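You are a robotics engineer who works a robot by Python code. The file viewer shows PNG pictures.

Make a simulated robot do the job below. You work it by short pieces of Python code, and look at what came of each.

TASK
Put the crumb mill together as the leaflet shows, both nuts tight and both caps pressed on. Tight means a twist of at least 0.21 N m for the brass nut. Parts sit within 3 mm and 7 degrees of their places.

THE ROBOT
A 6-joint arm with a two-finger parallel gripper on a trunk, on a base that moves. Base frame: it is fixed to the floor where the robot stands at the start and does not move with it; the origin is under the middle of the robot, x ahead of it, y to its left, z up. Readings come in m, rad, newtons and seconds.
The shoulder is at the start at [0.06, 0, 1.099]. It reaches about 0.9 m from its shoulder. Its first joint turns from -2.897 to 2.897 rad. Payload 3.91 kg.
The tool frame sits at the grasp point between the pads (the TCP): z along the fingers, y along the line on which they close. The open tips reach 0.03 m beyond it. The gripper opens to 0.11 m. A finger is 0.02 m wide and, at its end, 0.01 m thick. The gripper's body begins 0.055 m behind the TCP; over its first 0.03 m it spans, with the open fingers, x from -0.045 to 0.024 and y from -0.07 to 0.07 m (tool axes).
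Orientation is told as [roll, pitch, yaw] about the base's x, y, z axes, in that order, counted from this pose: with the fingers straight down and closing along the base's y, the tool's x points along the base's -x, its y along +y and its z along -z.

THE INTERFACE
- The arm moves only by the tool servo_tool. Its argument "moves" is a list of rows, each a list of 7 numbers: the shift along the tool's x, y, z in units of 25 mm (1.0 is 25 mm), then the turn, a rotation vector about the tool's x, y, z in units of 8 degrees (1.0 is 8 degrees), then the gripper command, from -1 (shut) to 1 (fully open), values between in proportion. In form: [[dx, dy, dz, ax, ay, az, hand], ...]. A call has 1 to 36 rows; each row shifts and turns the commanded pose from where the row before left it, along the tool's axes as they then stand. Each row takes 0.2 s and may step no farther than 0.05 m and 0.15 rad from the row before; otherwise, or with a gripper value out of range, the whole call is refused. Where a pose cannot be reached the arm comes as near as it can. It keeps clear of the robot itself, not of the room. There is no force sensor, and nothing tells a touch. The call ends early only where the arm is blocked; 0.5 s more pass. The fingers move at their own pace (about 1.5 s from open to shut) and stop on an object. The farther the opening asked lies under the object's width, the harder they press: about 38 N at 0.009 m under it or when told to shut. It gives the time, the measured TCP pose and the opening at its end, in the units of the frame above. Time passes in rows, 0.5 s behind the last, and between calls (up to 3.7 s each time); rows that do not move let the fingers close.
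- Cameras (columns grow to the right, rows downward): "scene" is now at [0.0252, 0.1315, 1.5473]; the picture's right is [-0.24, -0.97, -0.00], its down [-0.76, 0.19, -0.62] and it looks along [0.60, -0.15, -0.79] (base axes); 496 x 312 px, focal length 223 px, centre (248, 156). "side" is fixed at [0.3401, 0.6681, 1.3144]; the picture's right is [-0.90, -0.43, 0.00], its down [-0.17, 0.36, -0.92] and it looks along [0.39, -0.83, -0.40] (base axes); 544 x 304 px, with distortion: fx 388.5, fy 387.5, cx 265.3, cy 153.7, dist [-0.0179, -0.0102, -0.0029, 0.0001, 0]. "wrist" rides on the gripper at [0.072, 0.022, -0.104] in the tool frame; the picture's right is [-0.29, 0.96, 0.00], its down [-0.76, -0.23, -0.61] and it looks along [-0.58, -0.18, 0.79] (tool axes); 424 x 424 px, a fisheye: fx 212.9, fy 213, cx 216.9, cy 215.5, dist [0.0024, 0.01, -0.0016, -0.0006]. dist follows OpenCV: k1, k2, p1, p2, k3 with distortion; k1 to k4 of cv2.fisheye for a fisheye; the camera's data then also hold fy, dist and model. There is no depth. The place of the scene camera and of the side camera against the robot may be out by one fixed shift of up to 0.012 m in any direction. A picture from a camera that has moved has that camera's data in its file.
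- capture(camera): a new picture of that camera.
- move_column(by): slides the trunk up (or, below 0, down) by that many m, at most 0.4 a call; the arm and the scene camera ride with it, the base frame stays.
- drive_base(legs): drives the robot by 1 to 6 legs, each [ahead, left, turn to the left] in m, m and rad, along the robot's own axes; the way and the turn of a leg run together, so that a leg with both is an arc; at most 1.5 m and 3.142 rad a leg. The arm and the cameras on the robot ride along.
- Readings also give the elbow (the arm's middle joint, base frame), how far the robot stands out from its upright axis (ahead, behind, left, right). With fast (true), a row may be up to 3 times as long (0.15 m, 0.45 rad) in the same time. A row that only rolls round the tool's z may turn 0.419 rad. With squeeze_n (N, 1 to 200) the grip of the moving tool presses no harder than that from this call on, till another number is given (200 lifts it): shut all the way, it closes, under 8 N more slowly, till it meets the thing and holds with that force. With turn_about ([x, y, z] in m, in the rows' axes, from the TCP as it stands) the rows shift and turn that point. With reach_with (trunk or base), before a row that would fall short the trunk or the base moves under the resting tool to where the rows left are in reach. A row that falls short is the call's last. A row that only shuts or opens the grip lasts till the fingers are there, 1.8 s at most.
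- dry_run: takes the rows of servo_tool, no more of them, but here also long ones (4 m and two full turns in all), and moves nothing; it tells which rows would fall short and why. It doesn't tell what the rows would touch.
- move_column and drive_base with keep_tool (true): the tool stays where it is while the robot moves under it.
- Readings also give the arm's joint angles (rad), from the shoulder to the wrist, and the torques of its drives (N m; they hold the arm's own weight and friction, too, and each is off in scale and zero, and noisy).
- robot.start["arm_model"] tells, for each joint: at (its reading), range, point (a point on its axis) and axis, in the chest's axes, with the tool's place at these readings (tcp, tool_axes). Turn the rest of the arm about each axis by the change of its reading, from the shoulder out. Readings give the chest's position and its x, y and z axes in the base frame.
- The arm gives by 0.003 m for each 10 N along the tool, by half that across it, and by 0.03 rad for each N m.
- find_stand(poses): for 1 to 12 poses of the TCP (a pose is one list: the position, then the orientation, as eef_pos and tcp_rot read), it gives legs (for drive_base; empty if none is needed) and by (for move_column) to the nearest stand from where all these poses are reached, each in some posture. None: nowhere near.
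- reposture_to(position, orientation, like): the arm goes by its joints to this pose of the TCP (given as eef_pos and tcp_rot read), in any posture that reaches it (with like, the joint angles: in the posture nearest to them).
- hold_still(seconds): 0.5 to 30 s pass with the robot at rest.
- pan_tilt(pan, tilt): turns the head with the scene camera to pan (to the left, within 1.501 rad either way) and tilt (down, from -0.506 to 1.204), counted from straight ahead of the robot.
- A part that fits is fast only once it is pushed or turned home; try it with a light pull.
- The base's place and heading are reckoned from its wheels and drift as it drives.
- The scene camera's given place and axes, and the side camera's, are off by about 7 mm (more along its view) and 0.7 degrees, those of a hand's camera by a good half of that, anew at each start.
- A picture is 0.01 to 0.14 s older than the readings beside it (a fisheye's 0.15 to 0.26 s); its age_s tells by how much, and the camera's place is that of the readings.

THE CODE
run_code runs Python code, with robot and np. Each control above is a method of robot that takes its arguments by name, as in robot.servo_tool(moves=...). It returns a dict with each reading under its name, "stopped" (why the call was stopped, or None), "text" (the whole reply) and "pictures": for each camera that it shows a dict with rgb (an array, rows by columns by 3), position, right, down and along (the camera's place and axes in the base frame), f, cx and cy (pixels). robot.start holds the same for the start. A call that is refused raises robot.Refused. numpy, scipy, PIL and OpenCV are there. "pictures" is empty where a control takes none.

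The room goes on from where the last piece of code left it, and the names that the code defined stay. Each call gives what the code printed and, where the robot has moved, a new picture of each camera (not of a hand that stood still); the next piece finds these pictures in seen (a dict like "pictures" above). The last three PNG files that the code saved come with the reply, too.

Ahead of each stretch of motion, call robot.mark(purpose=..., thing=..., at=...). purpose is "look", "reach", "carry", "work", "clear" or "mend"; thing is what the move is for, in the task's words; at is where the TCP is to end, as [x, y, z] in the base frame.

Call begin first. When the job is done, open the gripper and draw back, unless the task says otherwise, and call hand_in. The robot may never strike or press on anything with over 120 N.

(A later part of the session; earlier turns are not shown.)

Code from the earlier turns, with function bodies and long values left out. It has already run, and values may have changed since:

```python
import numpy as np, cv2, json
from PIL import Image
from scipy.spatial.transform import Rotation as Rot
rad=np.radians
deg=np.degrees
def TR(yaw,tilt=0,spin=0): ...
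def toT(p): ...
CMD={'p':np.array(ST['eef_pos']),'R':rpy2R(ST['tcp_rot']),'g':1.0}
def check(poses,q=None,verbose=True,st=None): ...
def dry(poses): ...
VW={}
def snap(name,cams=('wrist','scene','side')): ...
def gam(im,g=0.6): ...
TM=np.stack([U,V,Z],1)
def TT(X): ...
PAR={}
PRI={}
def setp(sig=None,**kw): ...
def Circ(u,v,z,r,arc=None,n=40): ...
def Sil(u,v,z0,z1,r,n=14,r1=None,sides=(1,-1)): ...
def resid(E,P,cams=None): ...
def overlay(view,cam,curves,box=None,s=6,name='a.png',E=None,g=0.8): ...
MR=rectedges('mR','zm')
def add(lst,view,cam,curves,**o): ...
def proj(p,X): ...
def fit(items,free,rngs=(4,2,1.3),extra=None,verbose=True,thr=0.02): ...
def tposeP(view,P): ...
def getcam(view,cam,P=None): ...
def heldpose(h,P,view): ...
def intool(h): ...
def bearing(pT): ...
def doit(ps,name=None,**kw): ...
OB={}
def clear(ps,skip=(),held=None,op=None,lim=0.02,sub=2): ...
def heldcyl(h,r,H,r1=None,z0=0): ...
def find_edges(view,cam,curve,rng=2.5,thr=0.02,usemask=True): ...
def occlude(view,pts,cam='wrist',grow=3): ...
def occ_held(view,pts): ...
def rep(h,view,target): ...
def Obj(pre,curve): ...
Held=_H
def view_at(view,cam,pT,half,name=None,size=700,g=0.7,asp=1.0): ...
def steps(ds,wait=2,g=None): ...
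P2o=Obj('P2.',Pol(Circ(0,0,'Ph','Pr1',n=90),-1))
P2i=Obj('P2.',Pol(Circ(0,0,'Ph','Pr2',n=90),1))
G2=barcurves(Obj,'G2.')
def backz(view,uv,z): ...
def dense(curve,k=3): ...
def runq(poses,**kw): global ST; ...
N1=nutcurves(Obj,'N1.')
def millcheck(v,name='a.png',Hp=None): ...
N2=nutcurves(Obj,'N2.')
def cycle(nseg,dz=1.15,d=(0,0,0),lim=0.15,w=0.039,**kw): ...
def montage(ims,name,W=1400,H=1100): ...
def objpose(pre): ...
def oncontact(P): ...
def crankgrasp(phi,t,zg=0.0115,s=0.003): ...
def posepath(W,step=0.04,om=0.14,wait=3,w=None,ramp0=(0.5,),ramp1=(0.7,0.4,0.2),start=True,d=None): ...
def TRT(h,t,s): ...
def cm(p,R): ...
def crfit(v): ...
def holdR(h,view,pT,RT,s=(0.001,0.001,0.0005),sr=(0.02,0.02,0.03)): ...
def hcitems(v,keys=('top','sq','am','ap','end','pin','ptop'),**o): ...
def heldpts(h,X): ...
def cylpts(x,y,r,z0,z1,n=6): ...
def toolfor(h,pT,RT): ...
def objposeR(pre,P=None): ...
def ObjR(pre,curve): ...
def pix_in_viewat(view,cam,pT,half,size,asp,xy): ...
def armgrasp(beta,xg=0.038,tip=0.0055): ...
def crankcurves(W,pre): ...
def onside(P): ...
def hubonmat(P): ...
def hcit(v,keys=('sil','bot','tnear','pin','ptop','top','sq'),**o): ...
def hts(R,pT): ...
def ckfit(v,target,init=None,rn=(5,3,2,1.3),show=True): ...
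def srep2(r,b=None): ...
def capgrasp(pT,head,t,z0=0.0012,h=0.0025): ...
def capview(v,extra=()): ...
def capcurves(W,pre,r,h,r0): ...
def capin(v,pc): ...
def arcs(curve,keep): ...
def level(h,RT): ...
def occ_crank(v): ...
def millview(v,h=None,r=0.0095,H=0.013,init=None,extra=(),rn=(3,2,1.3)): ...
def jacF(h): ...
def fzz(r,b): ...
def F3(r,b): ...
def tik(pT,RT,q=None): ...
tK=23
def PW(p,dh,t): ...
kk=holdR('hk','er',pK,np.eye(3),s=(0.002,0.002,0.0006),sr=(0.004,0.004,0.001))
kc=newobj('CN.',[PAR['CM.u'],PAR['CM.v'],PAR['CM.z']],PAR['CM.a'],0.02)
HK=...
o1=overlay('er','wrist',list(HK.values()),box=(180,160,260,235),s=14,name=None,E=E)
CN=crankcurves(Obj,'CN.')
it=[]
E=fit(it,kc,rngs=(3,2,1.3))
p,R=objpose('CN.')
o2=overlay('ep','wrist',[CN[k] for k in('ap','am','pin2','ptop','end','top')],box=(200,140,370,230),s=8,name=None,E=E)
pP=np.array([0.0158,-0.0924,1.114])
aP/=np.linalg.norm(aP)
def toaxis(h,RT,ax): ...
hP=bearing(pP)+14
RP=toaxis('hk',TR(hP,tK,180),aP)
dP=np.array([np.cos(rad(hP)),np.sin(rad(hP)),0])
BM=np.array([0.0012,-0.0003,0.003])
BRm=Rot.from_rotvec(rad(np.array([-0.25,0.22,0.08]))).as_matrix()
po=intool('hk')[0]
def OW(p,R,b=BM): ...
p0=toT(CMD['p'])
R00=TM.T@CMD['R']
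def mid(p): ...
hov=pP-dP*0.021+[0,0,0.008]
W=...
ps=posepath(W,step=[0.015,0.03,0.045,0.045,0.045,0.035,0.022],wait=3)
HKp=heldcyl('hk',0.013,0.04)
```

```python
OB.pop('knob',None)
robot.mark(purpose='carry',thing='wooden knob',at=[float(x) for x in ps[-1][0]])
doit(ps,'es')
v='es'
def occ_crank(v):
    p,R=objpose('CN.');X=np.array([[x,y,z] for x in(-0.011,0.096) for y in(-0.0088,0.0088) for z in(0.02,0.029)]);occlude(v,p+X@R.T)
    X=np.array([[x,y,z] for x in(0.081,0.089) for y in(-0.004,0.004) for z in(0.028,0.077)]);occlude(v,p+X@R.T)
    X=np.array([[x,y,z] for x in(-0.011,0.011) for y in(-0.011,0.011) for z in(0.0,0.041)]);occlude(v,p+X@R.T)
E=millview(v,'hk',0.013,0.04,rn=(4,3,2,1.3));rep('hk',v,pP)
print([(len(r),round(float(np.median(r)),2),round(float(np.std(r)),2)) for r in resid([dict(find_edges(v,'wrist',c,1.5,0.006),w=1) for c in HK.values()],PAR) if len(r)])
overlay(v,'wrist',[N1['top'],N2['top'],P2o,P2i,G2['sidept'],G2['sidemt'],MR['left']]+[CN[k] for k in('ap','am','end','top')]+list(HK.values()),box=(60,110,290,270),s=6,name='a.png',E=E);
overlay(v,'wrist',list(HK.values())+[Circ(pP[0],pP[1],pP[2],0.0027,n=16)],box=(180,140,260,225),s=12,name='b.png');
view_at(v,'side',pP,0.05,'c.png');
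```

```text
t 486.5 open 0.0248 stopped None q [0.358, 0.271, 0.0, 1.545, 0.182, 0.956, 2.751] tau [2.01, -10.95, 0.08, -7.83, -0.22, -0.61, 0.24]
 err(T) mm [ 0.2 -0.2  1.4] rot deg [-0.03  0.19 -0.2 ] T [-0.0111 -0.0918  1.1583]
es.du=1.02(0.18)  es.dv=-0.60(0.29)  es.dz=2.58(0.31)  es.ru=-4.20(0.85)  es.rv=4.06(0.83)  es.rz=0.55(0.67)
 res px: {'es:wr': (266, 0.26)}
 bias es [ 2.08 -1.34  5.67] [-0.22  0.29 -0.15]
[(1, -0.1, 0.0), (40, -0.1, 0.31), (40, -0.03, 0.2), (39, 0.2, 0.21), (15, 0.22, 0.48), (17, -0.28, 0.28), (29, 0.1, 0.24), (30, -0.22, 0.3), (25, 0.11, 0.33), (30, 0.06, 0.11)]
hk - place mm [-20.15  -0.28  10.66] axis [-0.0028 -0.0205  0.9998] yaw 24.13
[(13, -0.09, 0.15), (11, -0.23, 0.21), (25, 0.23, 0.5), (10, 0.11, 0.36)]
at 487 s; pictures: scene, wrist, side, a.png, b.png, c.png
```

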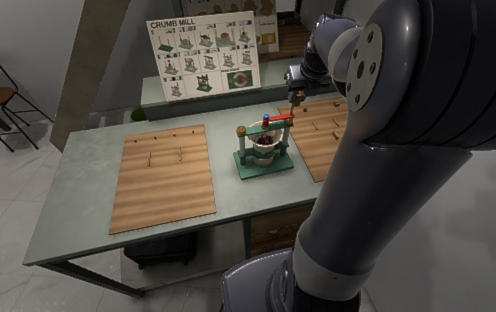

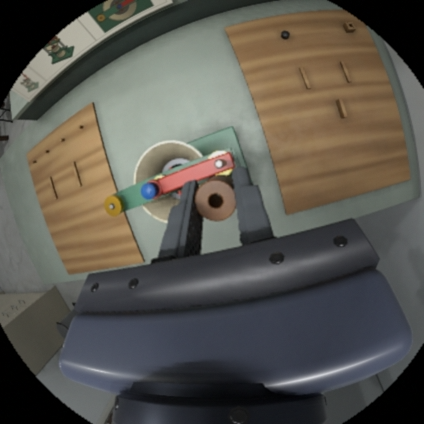

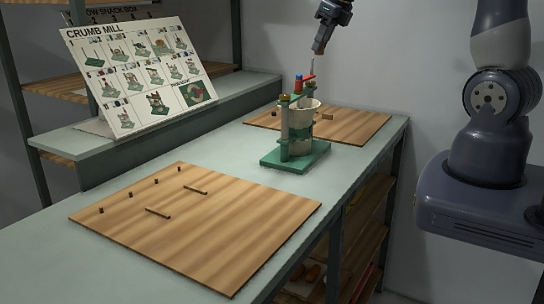

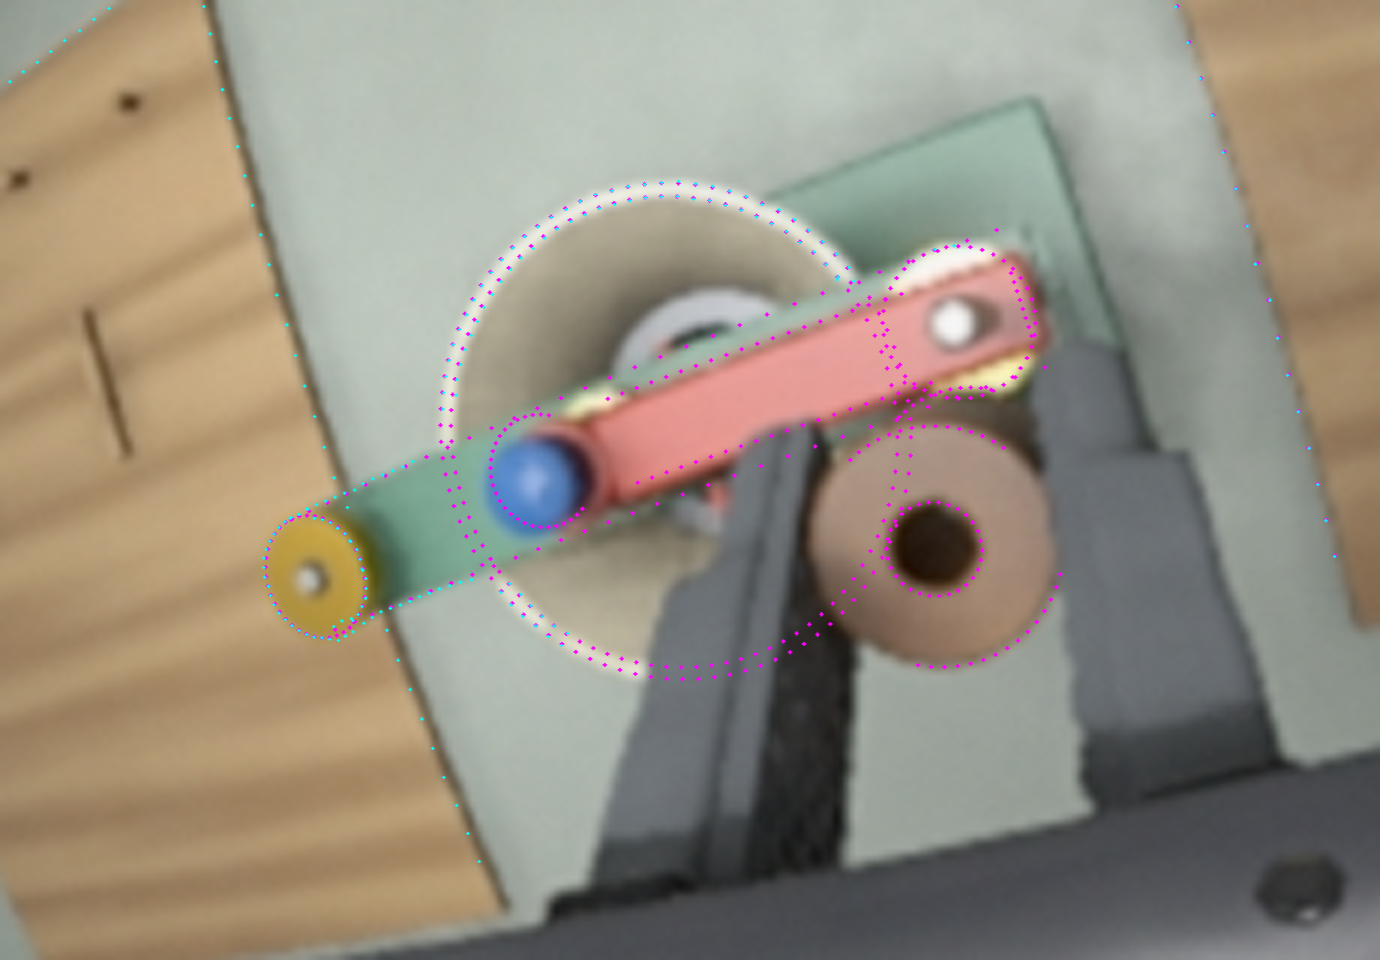

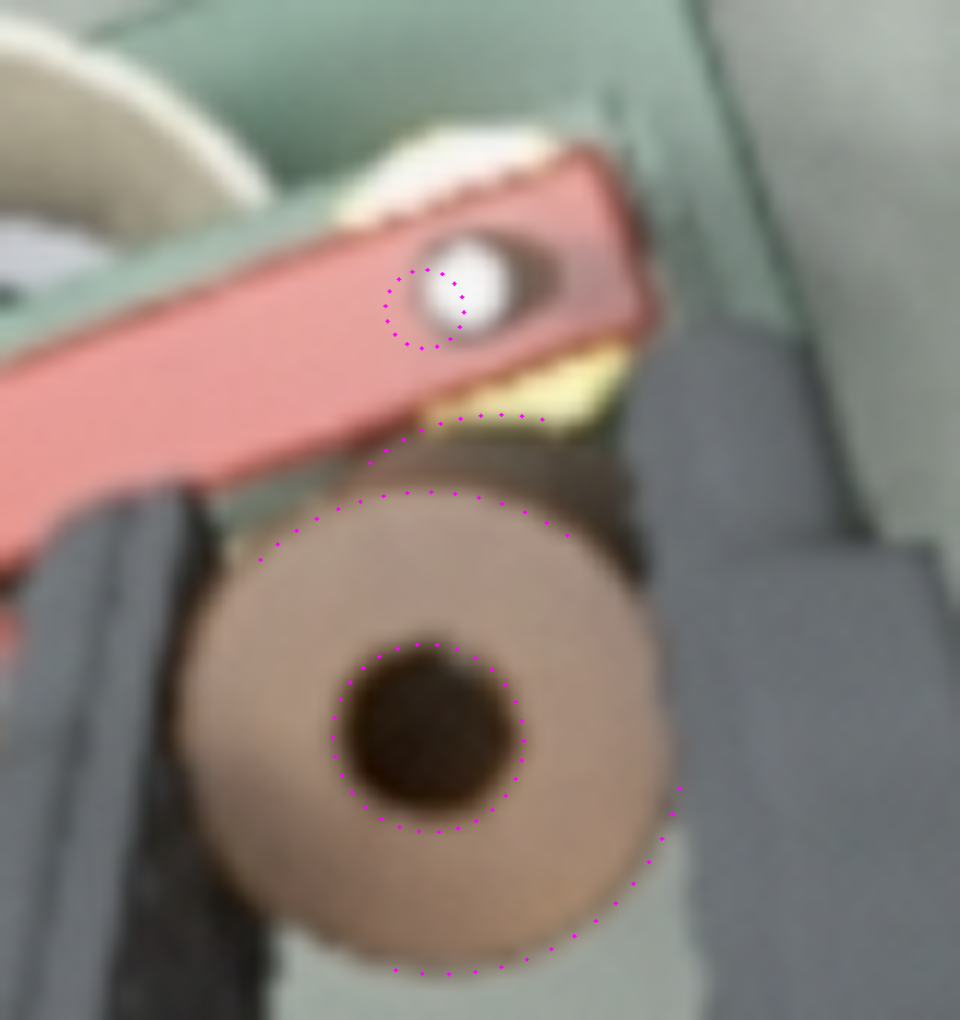

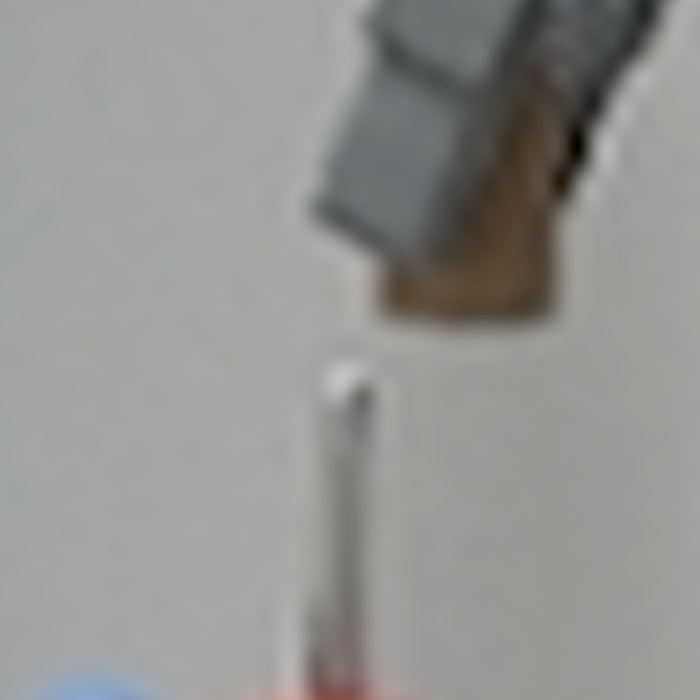

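```python
setp(0.004,**{'Q.u':0.0168,'Q.v':-0.0952});setp(0.002,**{'Q.z':1.114});setp(0.0006,**{'Q.r':0.003});setp(0.004,**{'F.u':0.0168,'F.v':-0.094})
Qt=Circ('Q.u','Q.v','Q.z','Q.r',n=24)
it=[];add(it,'es','wrist',[Qt],thr=0.02);E=fit(it,['Q.u','Q.v','Q.r'],rngs=(2,1.5,1.2))
# the whole crank in this view
PAR['CN.u']=0.0145;PAR['CN.v']=-0.0075;PAR['CN.a']=rad(-88.5);PAR['CN.rx']=0.025
for k in('u','v'): PRI['CN.'+k]=(PAR['CN.'+k],0.002)
CN['pt']=Obj('CN.',Circ('c_p',0,0.0765,'Q.r',n=24));CN['foot']=Obj('CN.',Circ('c_p',0,0.028,'c_q',(-50,50),n=16));CN['bc']=Obj('CN.',Circ(0,0,0.040,0.0088,(100,260),n=30));CN['hubn']=Obj('CN.',Circ(0,0,0.028,'c_r',(20,100),n=16))
VW['es'].pop('occ_wrist',None);occ_held('es',heldcyl('hk',0.013,0.04))
it=[];add(it,'es','wrist',[dense(CN[k],2) for k in('ap','am')]+[CN[k] for k in('pt','foot','bc','end')],thr=0.015)
E=fit(it,kc,rngs=(3,2,1.3));print([(len(r),round(float(np.median(r)),2),round(float(np.std(r)),2)) for r in resid(E,PAR) if len(r)])
p,R=objpose('CN.');print('pin top',p+R@[PAR['c_p'],0,0.0765],'foot',p+R@[PAR['c_p'],0,0.028],'axis',R[:,2],'yaw',deg(PAR['CN.a']))
overlay('es','wrist',[CN[k] for k in('ap','am','pt','foot','bc','end','hubn')],box=(130,140,250,215),s=11,name='a.png',E=E);
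HKs=Held('hk',Sil(0,0,0.001,0.012,'Kr',6));HKb=Held('hk',Circ(0,0,0,'Kr','near'))
c=getcam('es','side');uv=proj(c,TT(pP[None]))[0].round().astype(int)
overlay('es','side',[CN['pin2'],CN['pt'],HKs,HKb,N1['top'],CN['sil']],box=(uv[0]-26,uv[1]-22,uv[0]+22,uv[1]+46),s=16,name='b.png');
```

```text
Q.u=16.80(4.00)  Q.v=-95.20(4.00)  Q.r=3.00(0.60)
 res px: {'es:wr': (0, None)}
CN.u=14.32(0.16)  CN.v=-6.07(0.19)  CN.z=1038.75(0.24)  CN.a=-1535.69(2.52)  CN.rx=48.37(3.48)  CN.ry=-12.29(4.51)
 res px: {'es:wr': (102, 0.33)}
[(40, 0.14, 0.64), (9, -0.0, 0.1), (24, 0.63, 0.64), (8, -0.93, 0.61), (15, -0.03, 0.14), (6, -0.29, 0.15)]
pin top [ 0.0164 -0.0946  1.1111] foot [ 0.017  -0.0923  1.0626] axis [-0.0123 -0.0484  0.9988] yaw -87.9884611815459
at 487 s; pictures: a.png, b.png
```

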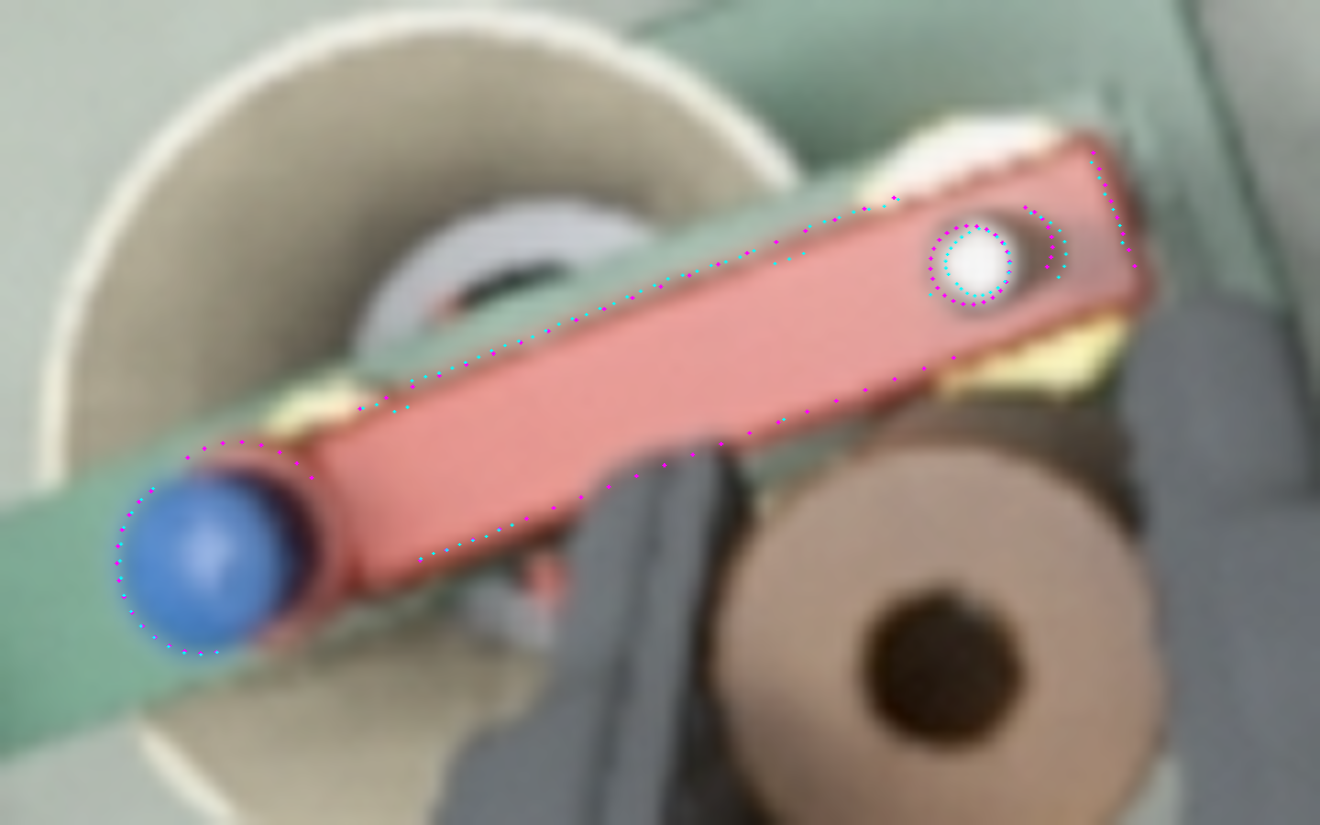

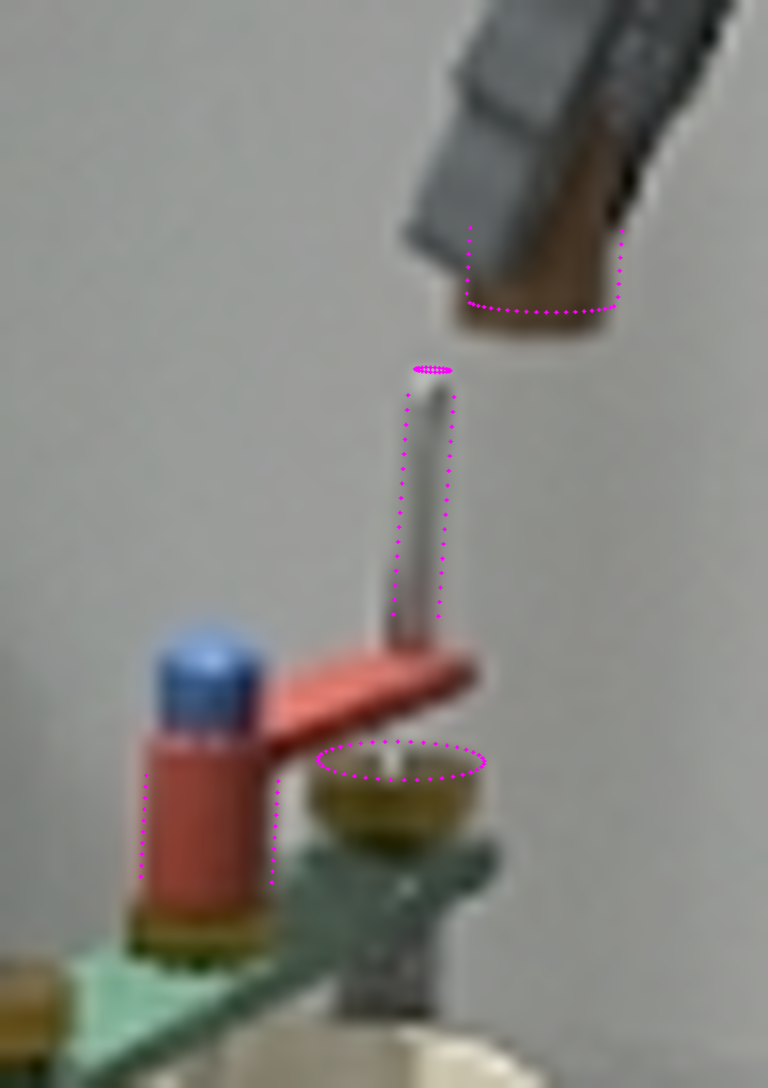

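```python
PAR['hk.z']=0.0003;PRI['hk.z']=(0.0003,0.0002)
it=[];add(it,'er','wrist',list(HK.values()),thr=0.006);add(it,'es','wrist',[HK['lit'],HK['out'],HK['hole']],thr=0.006)
E=fit(it,kk+['k_lit','k_hi'],rngs=(1.5,1.2));print(intool('hk')[0]*1000)
rep('hk','es',pP)
pk,Rk=heldpose('hk',PAR,'es');print(pk,getcam('es','wrist')['T'])
for gap in(0.008,0.010,0.012):
    t=backz('es',[[218.4,163.3]],pk[2]-gap)[0];f=backz('es',[[130+1023/11-0.5,140+253/11-0.5]],pk[2]-gap-0.0485)[0]
    print(gap,'top',t,'offset',((t-pk)*1000).round(2),'lean',((t-f)/0.0485).round(3))
print(Rk[:,2])
```

```text
hk.x=-0.79(0.08)  hk.y=0.77(0.11)  hk.z=0.61(0.19)  hk.rx=0.38(2.62)  hk.ry=-2.06(2.28)  hk.rz=0.00(1.00)  k_lit=12.38(0.07)  k_hi=4.75(0.06)
 res px: {'er:wr': (59, 0.36), 'es:wr': (49, 0.53)}
[-10.6463   0.3007  37.4718]
hk - place mm [-20.25  -0.2    9.93] axis [-0.0037 -0.0202  0.9998] yaw 24.12
[-0.0044 -0.0926  1.1239] [ 0.0162 -0.119   1.2875]
0.008 top [ 0.0164 -0.0959  1.1159] offset [20.89 -3.31 -8.  ] lean [ 0.009 -0.046  1.   ]
0.01 top [ 0.0164 -0.0956  1.1139] offset [ 20.9   -3.04 -10.  ] lean [ 0.009 -0.045  1.   ]
0.012 top [ 0.0165 -0.0954  1.1119] offset [ 20.9   -2.77 -12.  ] lean [ 0.009 -0.044  1.   ]
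[-0.0037 -0.0202  0.9998]
at 487 s; pictures: none, as the robot has not moved
```

```python
pP=np.array([0.01645,-0.0956,1.1139]);aP=np.array([0.0,-0.042,1.]);aP/=np.linalg.norm(aP)
p,R=tposeP('es',PAR);RP=toaxis('hk',R,aP);po=intool('hk')[0]
tgt=pP+aP*0.003;pc,Rc=cm(tgt-RP@po,RP)
p0=toT(CMD['p']);R00=TM.T@CMD['R']
ps=posepath([(p0+(pc-p0)*[0.6,0.6,0.3],Rot.from_rotvec(Rot.from_matrix(Rc@R00.T).as_rotvec()*0.7).as_matrix()@R00),(pc,Rc)],step=0.008,wait=3);print(len(ps),(pc-p0)*1000)
robot.mark(purpose='carry',thing='wooden knob',at=[float(x) for x in ps[-1][0]])
doit(ps,'et');v='et'
E=millview(v,'hk',0.013,0.04,init='es',rn=(3,2,1.3));rep('hk',v,pP)
overlay(v,'wrist',[N1['top'],N2['top'],P2o,P2i,G2['sidept'],G2['sidemt'],MR['left']]+[CN[k] for k in('ap','am','bc')]+list(HK.values()),box=(60,110,290,270),s=6,name='a.png',E=E);
c=getcam('es','side');uv=proj(c,TT(pP[None]))[0].round().astype(int)
o=[overlay(vv,'side',[CN['pin2'],HKs,HKb][:1 if vv=='ei' else 3],box=(uv[0]-26,uv[1]-22,uv[0]+16,uv[1]+40),s=11,name=None) for vv in('ei','es','et')]
Image.fromarray(np.concatenate(o,1)).save('b.png')
```

```text
9 [21.0435 -3.9691 -7.0277]
t 488.5 open 0.0248 stopped None q [0.354, 0.333, 0.0, 1.487, 0.199, 0.962, 2.749] tau [2.27, -12.63, 0.23, -7.51, -0.1, -0.64, 0.17]
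 err(T) mm [-0.7  1.3  2.2] rot deg [-0.08  0.03 -0.22] T [ 0.009  -0.0943  1.1521]
et.du=2.64(0.19)  et.dv=-1.17(0.27)  et.dz=2.04(0.32)  et.ru=-3.87(0.85)  et.rv=3.34(0.90)  et.rz=-0.61(0.69)
 res px: {'et:wr': (269, 0.28)}
 bias et [2.54 0.53 5.73] [-0.28  0.31 -0.17]
[(40, -0.06, 0.28), (38, -0.04, 0.15), (38, 0.21, 0.22), (12, 0.15, 0.5), (27, -0.23, 0.7), (29, 0.07, 0.23), (30, -0.46, 0.5), (25, 0.13, 0.38), (30, 0.01, 0.15)]
hk - place mm [0.45 1.69 3.06] axis [ 0.0003 -0.0409  0.9992] yaw 24.1
at 489 s; pictures: scene, wrist, side, a.png, b.png
```

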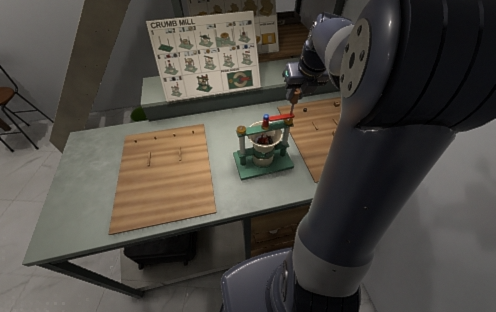

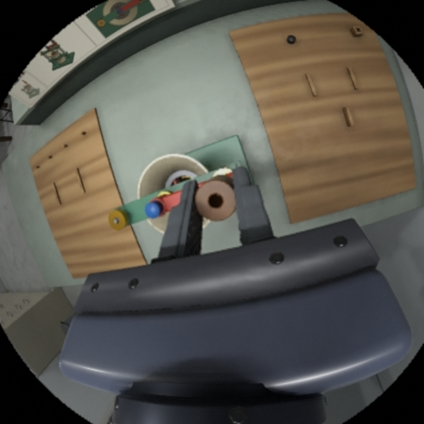

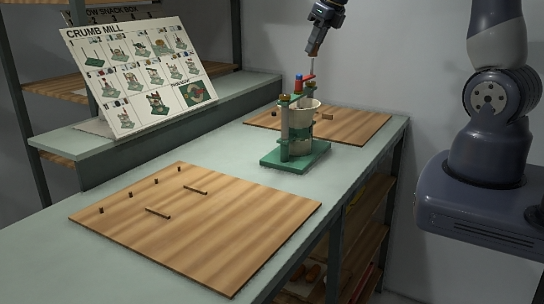

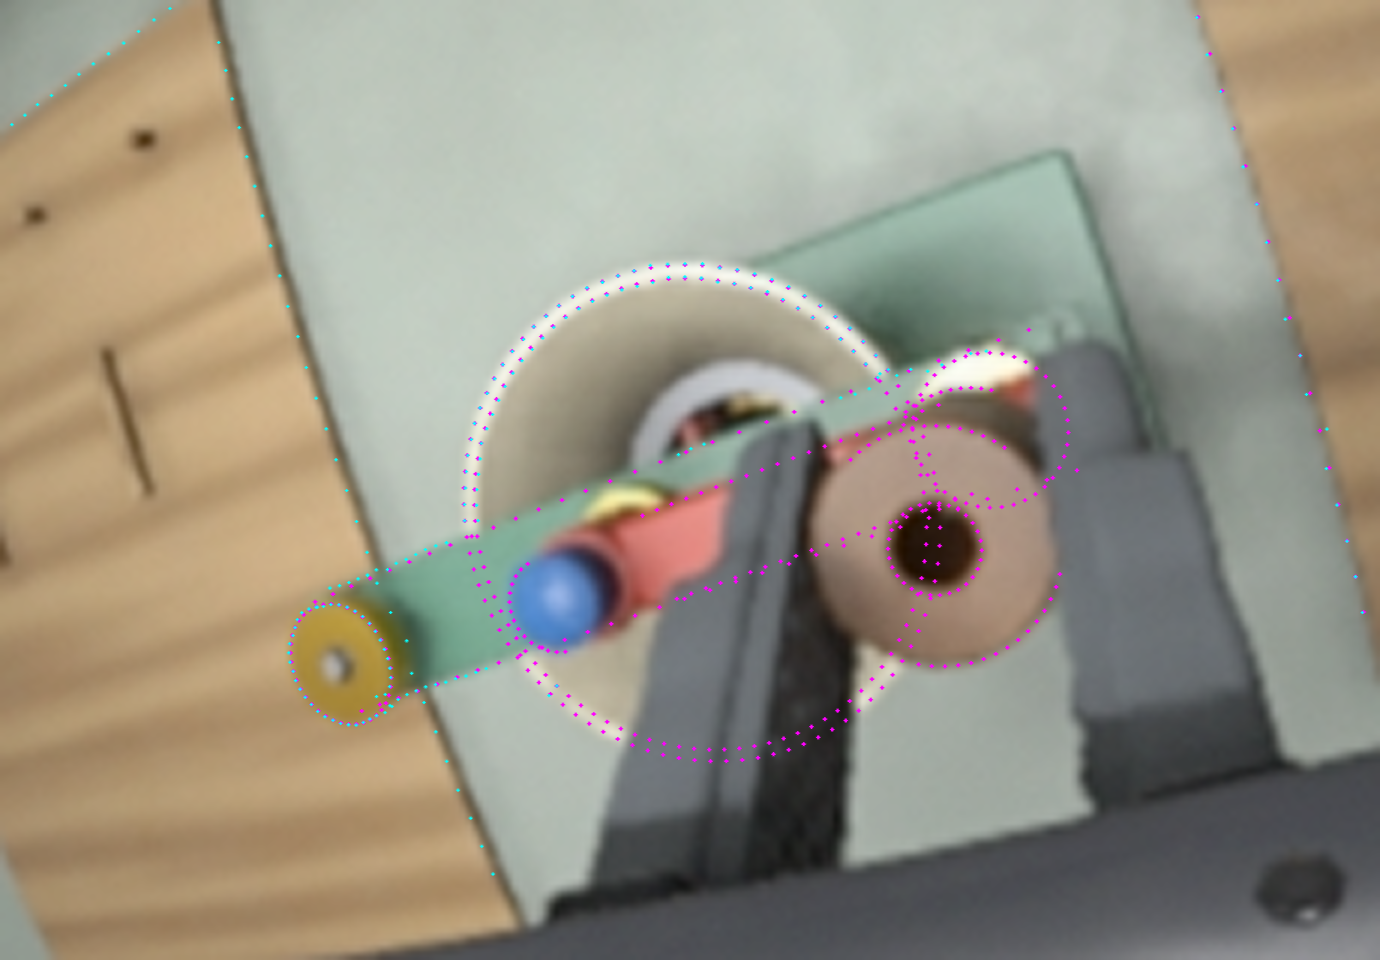

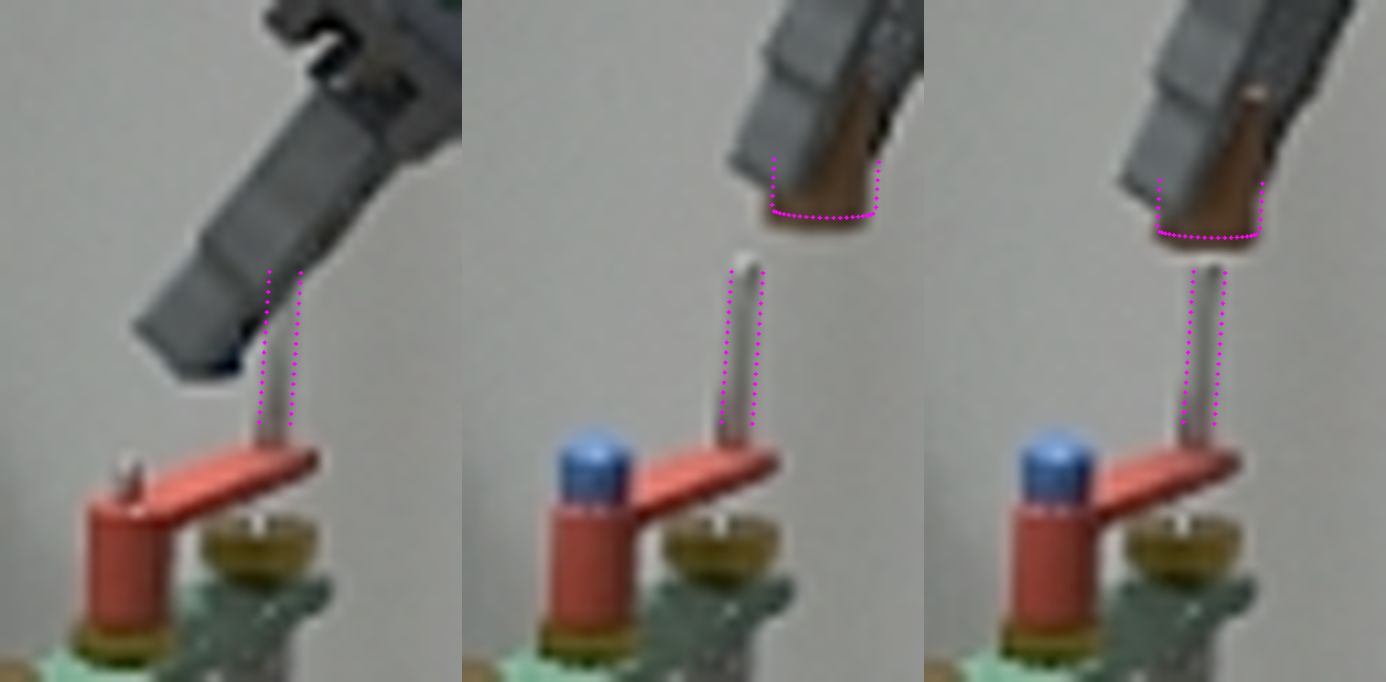

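```python
robot.mark(purpose='carry',thing='wooden knob',at=[float(x) for x in CMD['p']-[0,0,0.05]])
r=runq(steps([(-0.3,-1.0,-0.5),(-0.45,-1.6,-1.2)],wait=3));b2=np.array(r['joint torques']);srep2(r)
snap('eu');E=millview('eu','hk',0.013,0.04,init='et');rep('hk','eu',pP);JF=jacF('hk');print(JF.round(3))
o=[overlay(vv,'side',[CN['pin2'],HKs,HKb][:0],box=(uv[0]-16,uv[1]-18,uv[0]+16,uv[1]+20),s=20,name=None) if False else cv2.resize(gam(VW[vv]['side']['rgb'],0.8)[uv[1]-18:uv[1]+20,uv[0]-16:uv[0]+16],None,fx=20,fy=20,interpolation=cv2.INTER_CUBIC) for vv in('et','eu')]
Image.fromarray(np.concatenate(o,1)).save('b.png')
```

```text
489.6 open 0.0248 cmd [   9.2  -97.2 1148.7] read [  10.5  -97.7 1150.3] dtau [0. 0. 0. 0. 0. 0. 0.]
eu.du=0.40(0.15)  eu.dv=-1.03(0.25)  eu.dz=2.08(0.31)  eu.ru=-2.84(0.81)  eu.rv=4.84(0.84)  eu.rz=0.09(0.60)
 res px: {'eu:wr': (294, 0.27)}
 bias eu [ 1.81 -0.46  5.81] [-0.29  0.33 -0.24]
[(6, -0.22, 0.24), (40, -0.04, 0.24), (39, -0.01, 0.15), (38, 0.2, 0.2), (14, 0.17, 0.44), (44, -0.09, 0.56), (28, 0.18, 0.32), (30, -0.22, 0.46), (25, 0.09, 0.33), (30, 0.1, 0.12)]
hk - place mm [-0.74 -0.91  1.94] axis [ 0.0006 -0.0407  0.9992] yaw 24.03
[[-0.138 -0.468  0.   ]
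 [ 0.013 -0.005 -0.486]
 [ 0.     0.     0.   ]
 [-0.318  0.12  -0.395]
 [ 0.08   0.185  0.036]
 [-0.206  0.106 -0.074]
 [ 0.     0.011  0.   ]]
at 490 s; pictures: scene, wrist, side, b.png
```

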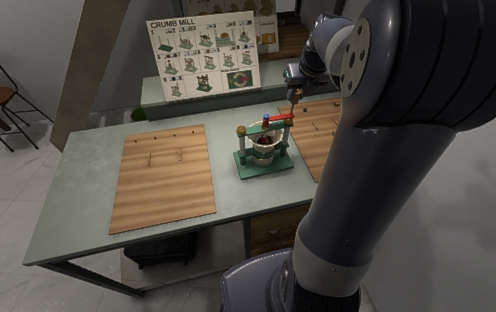

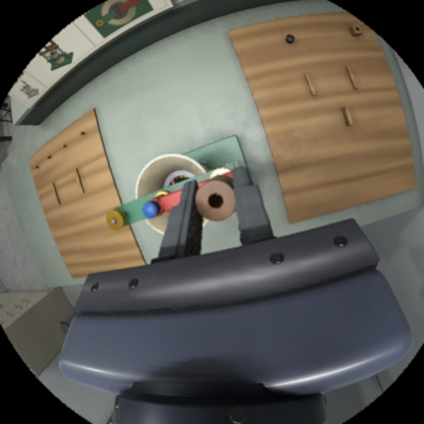

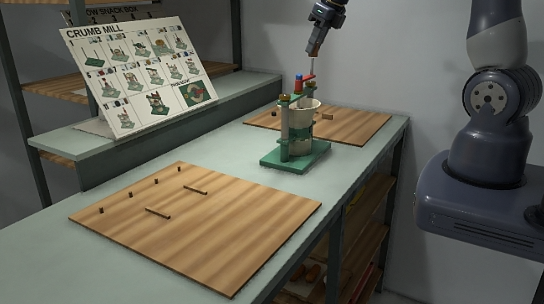

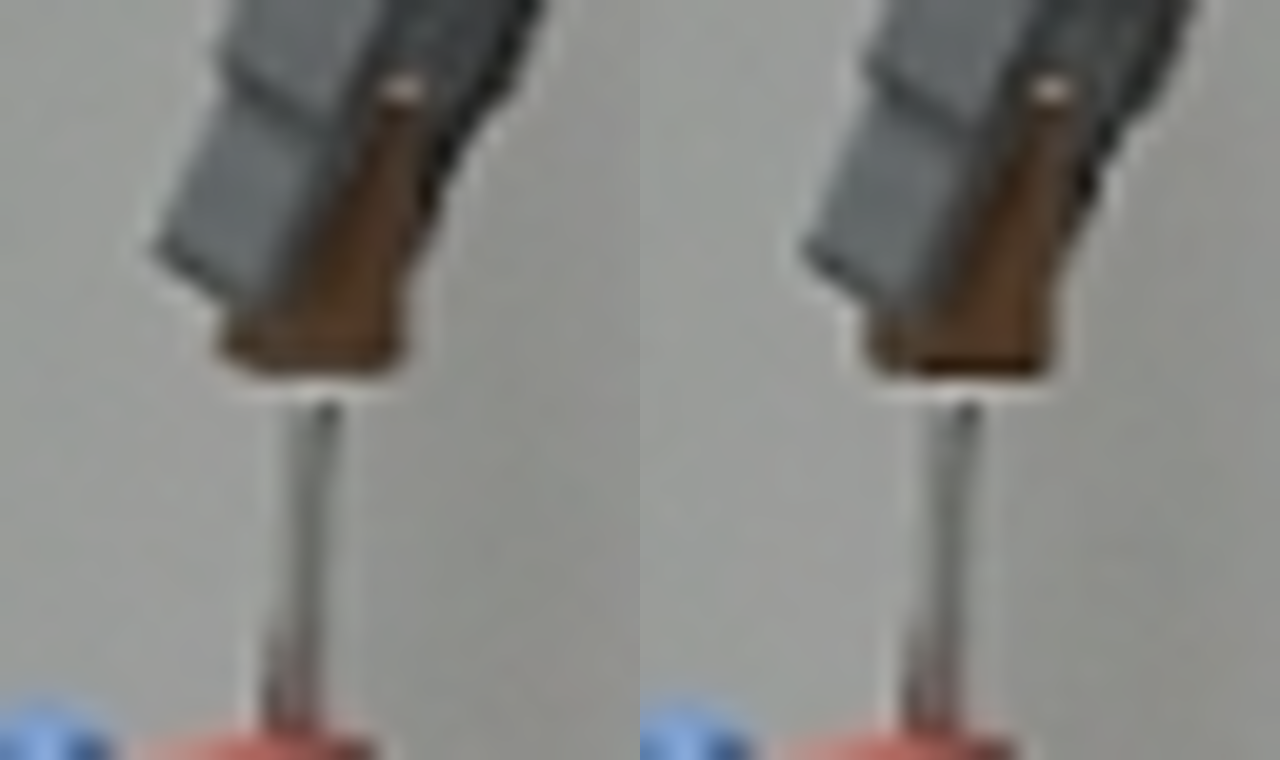

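```python
for i,dz in enumerate([1.5,1.5,1.5,1.5,2,2]):
    r=runq(steps([(0.4 if i==0 else 0,(0.25 if i==0 else 0)+0.04*dz,-dz)],wait=0));srep2(r);F=fzz(r,b2);print('   F %.1f'%F,F3(r,b2).round(1))
    if F>2.8 or r['stopped']: break
snap('ev');E=millview('ev','hk',0.013,0.04,init='eu');rep('hk','ev',pP)
o=[cv2.resize(gam(VW[vv]['side']['rgb'],0.8)[uv[1]-18:uv[1]+32,uv[0]-22:uv[0]+12],None,fx=18,fy=18,interpolation=cv2.INTER_CUBIC) for vv in('eu','ev')]
Image.fromarray(np.concatenate(o,1)).save('b.png')
overlay('ev','wrist',[CN[k] for k in('ap','am','bc')]+list(HK.values()),box=(130,150,260,240),s=10,name='a.png');
```

```text
490.2 open 0.0248 cmd [   9.6  -96.9 1147.2] read [  10.7  -97.1 1149.7] dtau [-0.12  0.34 -0.15  0.33  0.   -0.07  0.  ]
   F 0.5 [-0.6  0.   1. ]
490.9 open 0.0248 cmd [   9.6  -96.8 1145.7] read [   8.5  -96.  1147.5] dtau [-0.34 -0.2   0.19  0.34 -0.09 -0.08  0.02]
   F 0.2 [-0.2  0.2  0.3]
491.5 open 0.0248 cmd [   9.6  -96.8 1144.2] read [  10.2  -96.9 1146.4] dtau [-0.45 -0.36  0.05  0.33 -0.07 -0.11  0.03]
   F -0.0 [-0.3  0.1  0.2]
491.9 open 0.0248 cmd [   9.6  -96.7 1142.7] read [  10.   -96.4 1144.7] dtau [-0.69  0.17  0.15  0.19 -0.03 -0.1  -0.02]
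   F 0.1 [-0.7 -0.1  0.7]
492.5 open 0.0248 cmd [   9.6  -96.6 1140.7] read [   8.8  -97.1 1143. ] dtau [-0.18 -0.03 -0.02  0.24  0.02 -0.04 -0.02]
   F 0.2 [-0.3 -0.1  0.3]
493.0 open 0.0248 cmd [   9.6  -96.6 1138.7] read [  10.4  -94.6 1140.2] dtau [-0.2  -0.14  0.14  0.33  0.08 -0.08 -0.03]
   F 0.2 [-0.5 -0.3  0.4]
ev.du=-0.09(0.15)  ev.dv=-1.12(0.24)  ev.dz=3.70(0.29)  ev.ru=-3.13(0.81)  ev.rv=4.27(0.82)  ev.rz=-0.58(0.61)
 res px: {'ev:wr': (291, 0.29)}
 bias ev [ 1.74 -0.05  7.04] [-0.33  0.32 -0.27]
[(4, -0.24, 0.06), (40, -0.01, 0.29), (40, 0.01, 0.14), (39, 0.19, 0.18), (13, 0.21, 0.32), (44, 0.01, 0.58), (27, 0.21, 0.34), (30, -0.24, 0.45), (24, 0.11, 0.31), (30, 0.09, 0.12)]
hk - place mm [-0.41  0.13 -6.84] axis [ 0.0005 -0.0401  0.9992] yaw 24.0
at 493 s; pictures: scene, wrist, side, b.png, a.png
```

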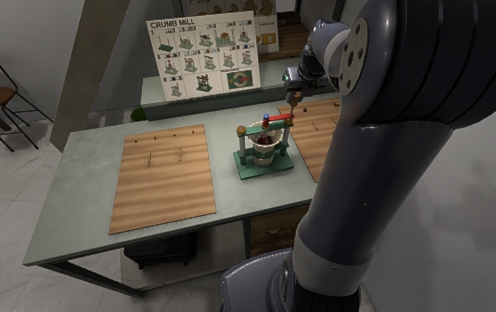

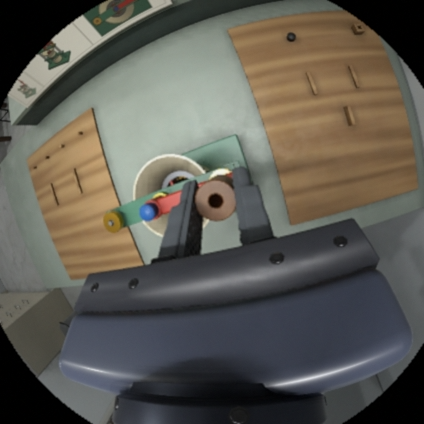

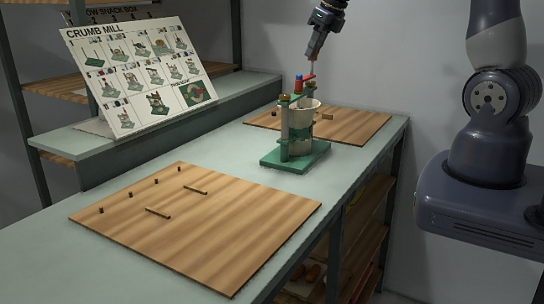

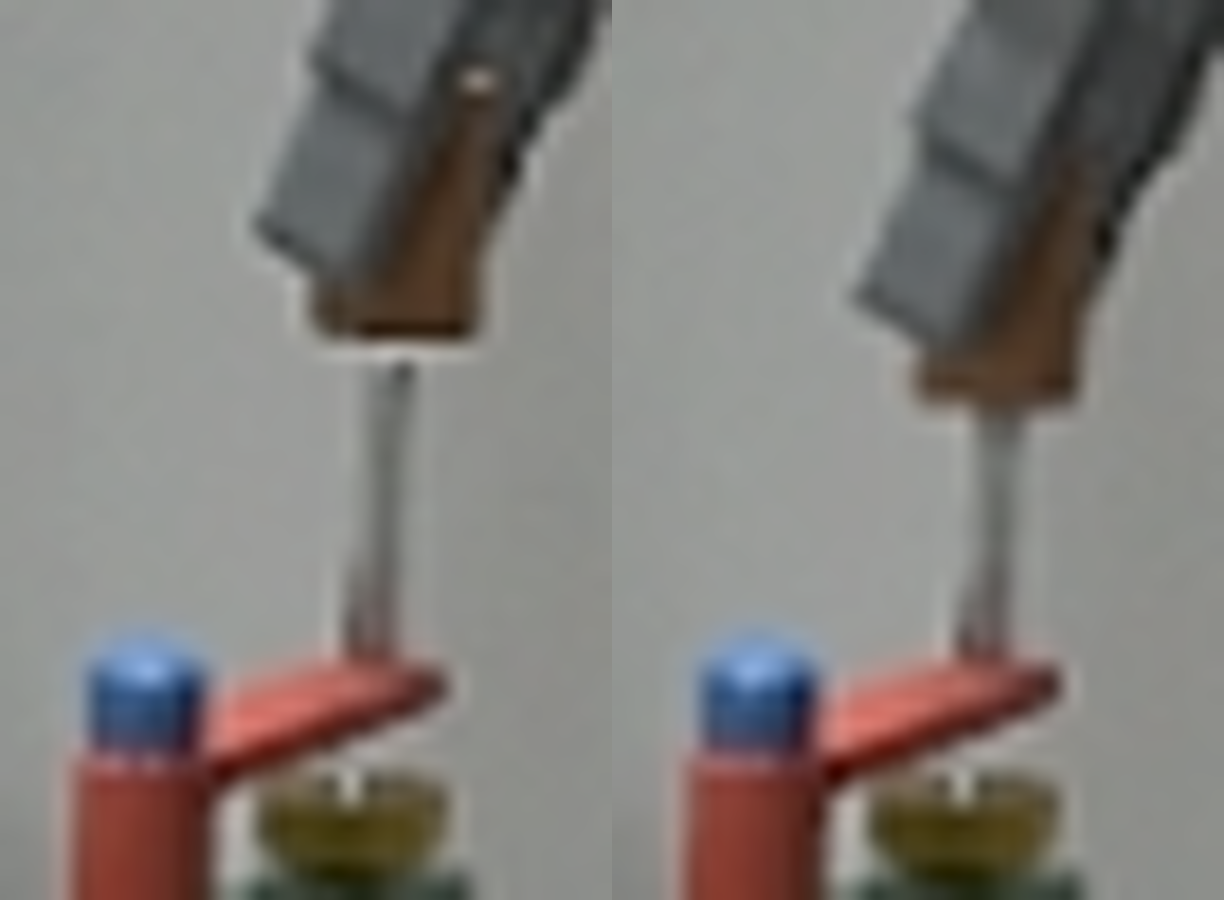

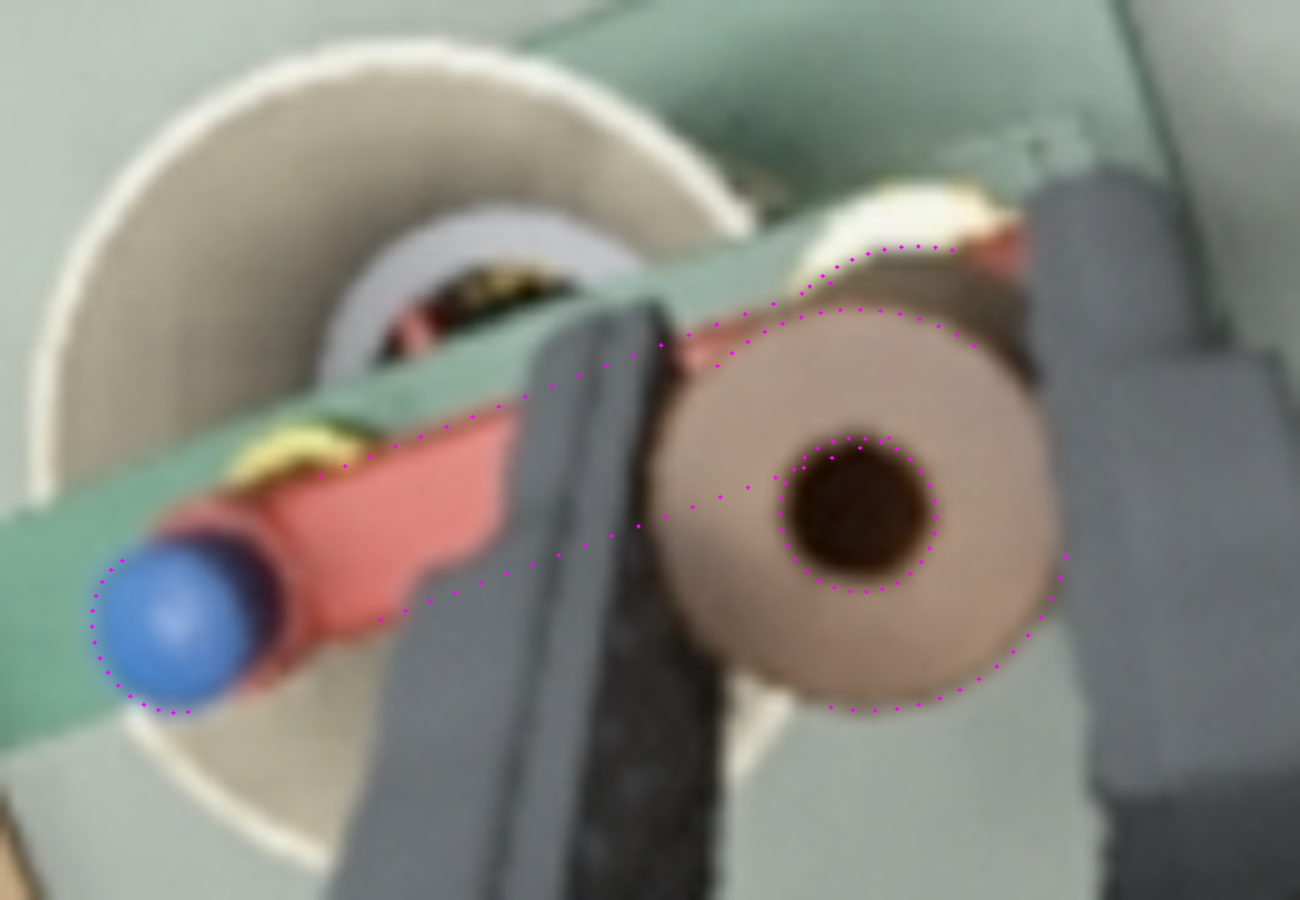

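```python
def down(ds,lean=(0,0.036),wait=0): return steps([(lean[0]*d,lean[1]*d,-d) for d in ds],wait=wait)
ok=True
for ds in([3,8,13,17],[4,9,14,18]):
    r=runq(down(ds));srep2(r);F=fzz(r,b2);print('   F %.1f'%F,F3(r,b2).round(1))
    if F>3.5 or r['stopped']: ok=False;break
if ok:
    b3=None
    for i,dz in enumerate([1.5,1.5,1.2,1.2,1.2,1.2,1.2,1.2]):
        r=runq(down([dz]));srep2(r)
        if b3 is None: b3=np.array(r['joint torques'])
        F=fzz(r,b3);print('   F %.1f'%F,F3(r,b3).round(1))
        if F>1.3 or r['stopped']: break
snap('ew');E=millview('ew','hk',0.013,0.04,init='ev');rep('hk','ew',pP)
o=[cv2.resize(gam(VW[vv]['side']['rgb'],0.8)[uv[1]-18:uv[1]+32,uv[0]-22:uv[0]+12],None,fx=18,fy=18,interpolation=cv2.INTER_CUBIC) for vv in('ev','ew')]
Image.fromarray(np.concatenate(o,1)).save('b.png')
overlay('ew','wrist',[CN[k] for k in('ap','am','bc')]+list(HK.values()),box=(110,150,260,250),s=9,name='a.png');
```

```text
494.2 open 0.0248 cmd [   9.6  -96.  1121.7] read [  10.6  -95.9 1124.2] dtau [-0.22 -0.48  0.04  0.17 -0.04 -0.02  0.03]
   F -0.1 [ 0.2  0.  -0.4]
495.2 open 0.0248 cmd [   9.6  -95.3 1103.7] read [   9.1  -95.3 1105.2] dtau [ 0.09 -0.75  0.19  0.52  0.03 -0.05 -0.04]
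   F 0.1 [ 0.2 -0.  -0.3]
495.6 open 0.0248 cmd [   9.6  -95.3 1102.2] read [  10.5  -95.  1105.1] dtau [-0.43 -0.43  0.    0.65  0.01 -0.07 -0.04]
   F -0.0 [-0. -0. -0.]
496.0 open 0.0248 cmd [   9.6  -95.2 1100.7] read [  10.9  -94.8 1102.6] dtau [-0.3  -0.4   0.15  0.75  0.05 -0.05 -0.03]
   F 0.2 [ 0.  -0.1  0.1]
496.7 open 0.0248 cmd [   9.6  -95.2 1099.5] read [  10.3  -94.4 1100.4] dtau [ 0.24 -0.48  0.03  0.71  0.08 -0.09 -0.03]
   F 0.0 [ 0.   0.1 -0.1]
497.0 open 0.0248 cmd [   9.6  -95.1 1098.3] read [  10.   -94.4 1099.9] dtau [-0.56 -0.89  0.09  0.69 -0.04 -0.12  0.03]
   F -0.3 [ 0.1  0.2 -0.5]
497.3 open 0.0248 cmd [   9.6  -95.1 1097.1] read [  10.1  -95.3 1099.8] dtau [-0.91  0.52 -0.21  1.16  0.01  0.25 -0.04]
   F 2.0 [ 0.5 -0.7  1.4]
ew.du=1.00(0.13)  ew.dv=-0.84(0.22)  ew.dz=3.27(0.24)  ew.ru=-1.75(0.76)  ew.rv=4.65(0.76)  ew.rz=0.57(0.64)
 res px: {'ew:wr': (269, 0.25)}
 bias ew [ 1.82 -0.35  5.84] [-0.19  0.36 -0.18]
[(40, -0.07, 0.33), (41, 0.02, 0.16), (39, 0.08, 0.17), (10, 0.13, 0.48), (40, -0.15, 0.63), (22, 0.1, 0.26), (30, -0.42, 0.57), (17, 0.17, 0.34), (30, 0.04, 0.12)]
hk - place mm [ -0.36   1.43 -49.63] axis [ 0.0011 -0.0425  0.9991] yaw 24.08
at 497 s; pictures: scene, wrist, side, b.png, a.png
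```

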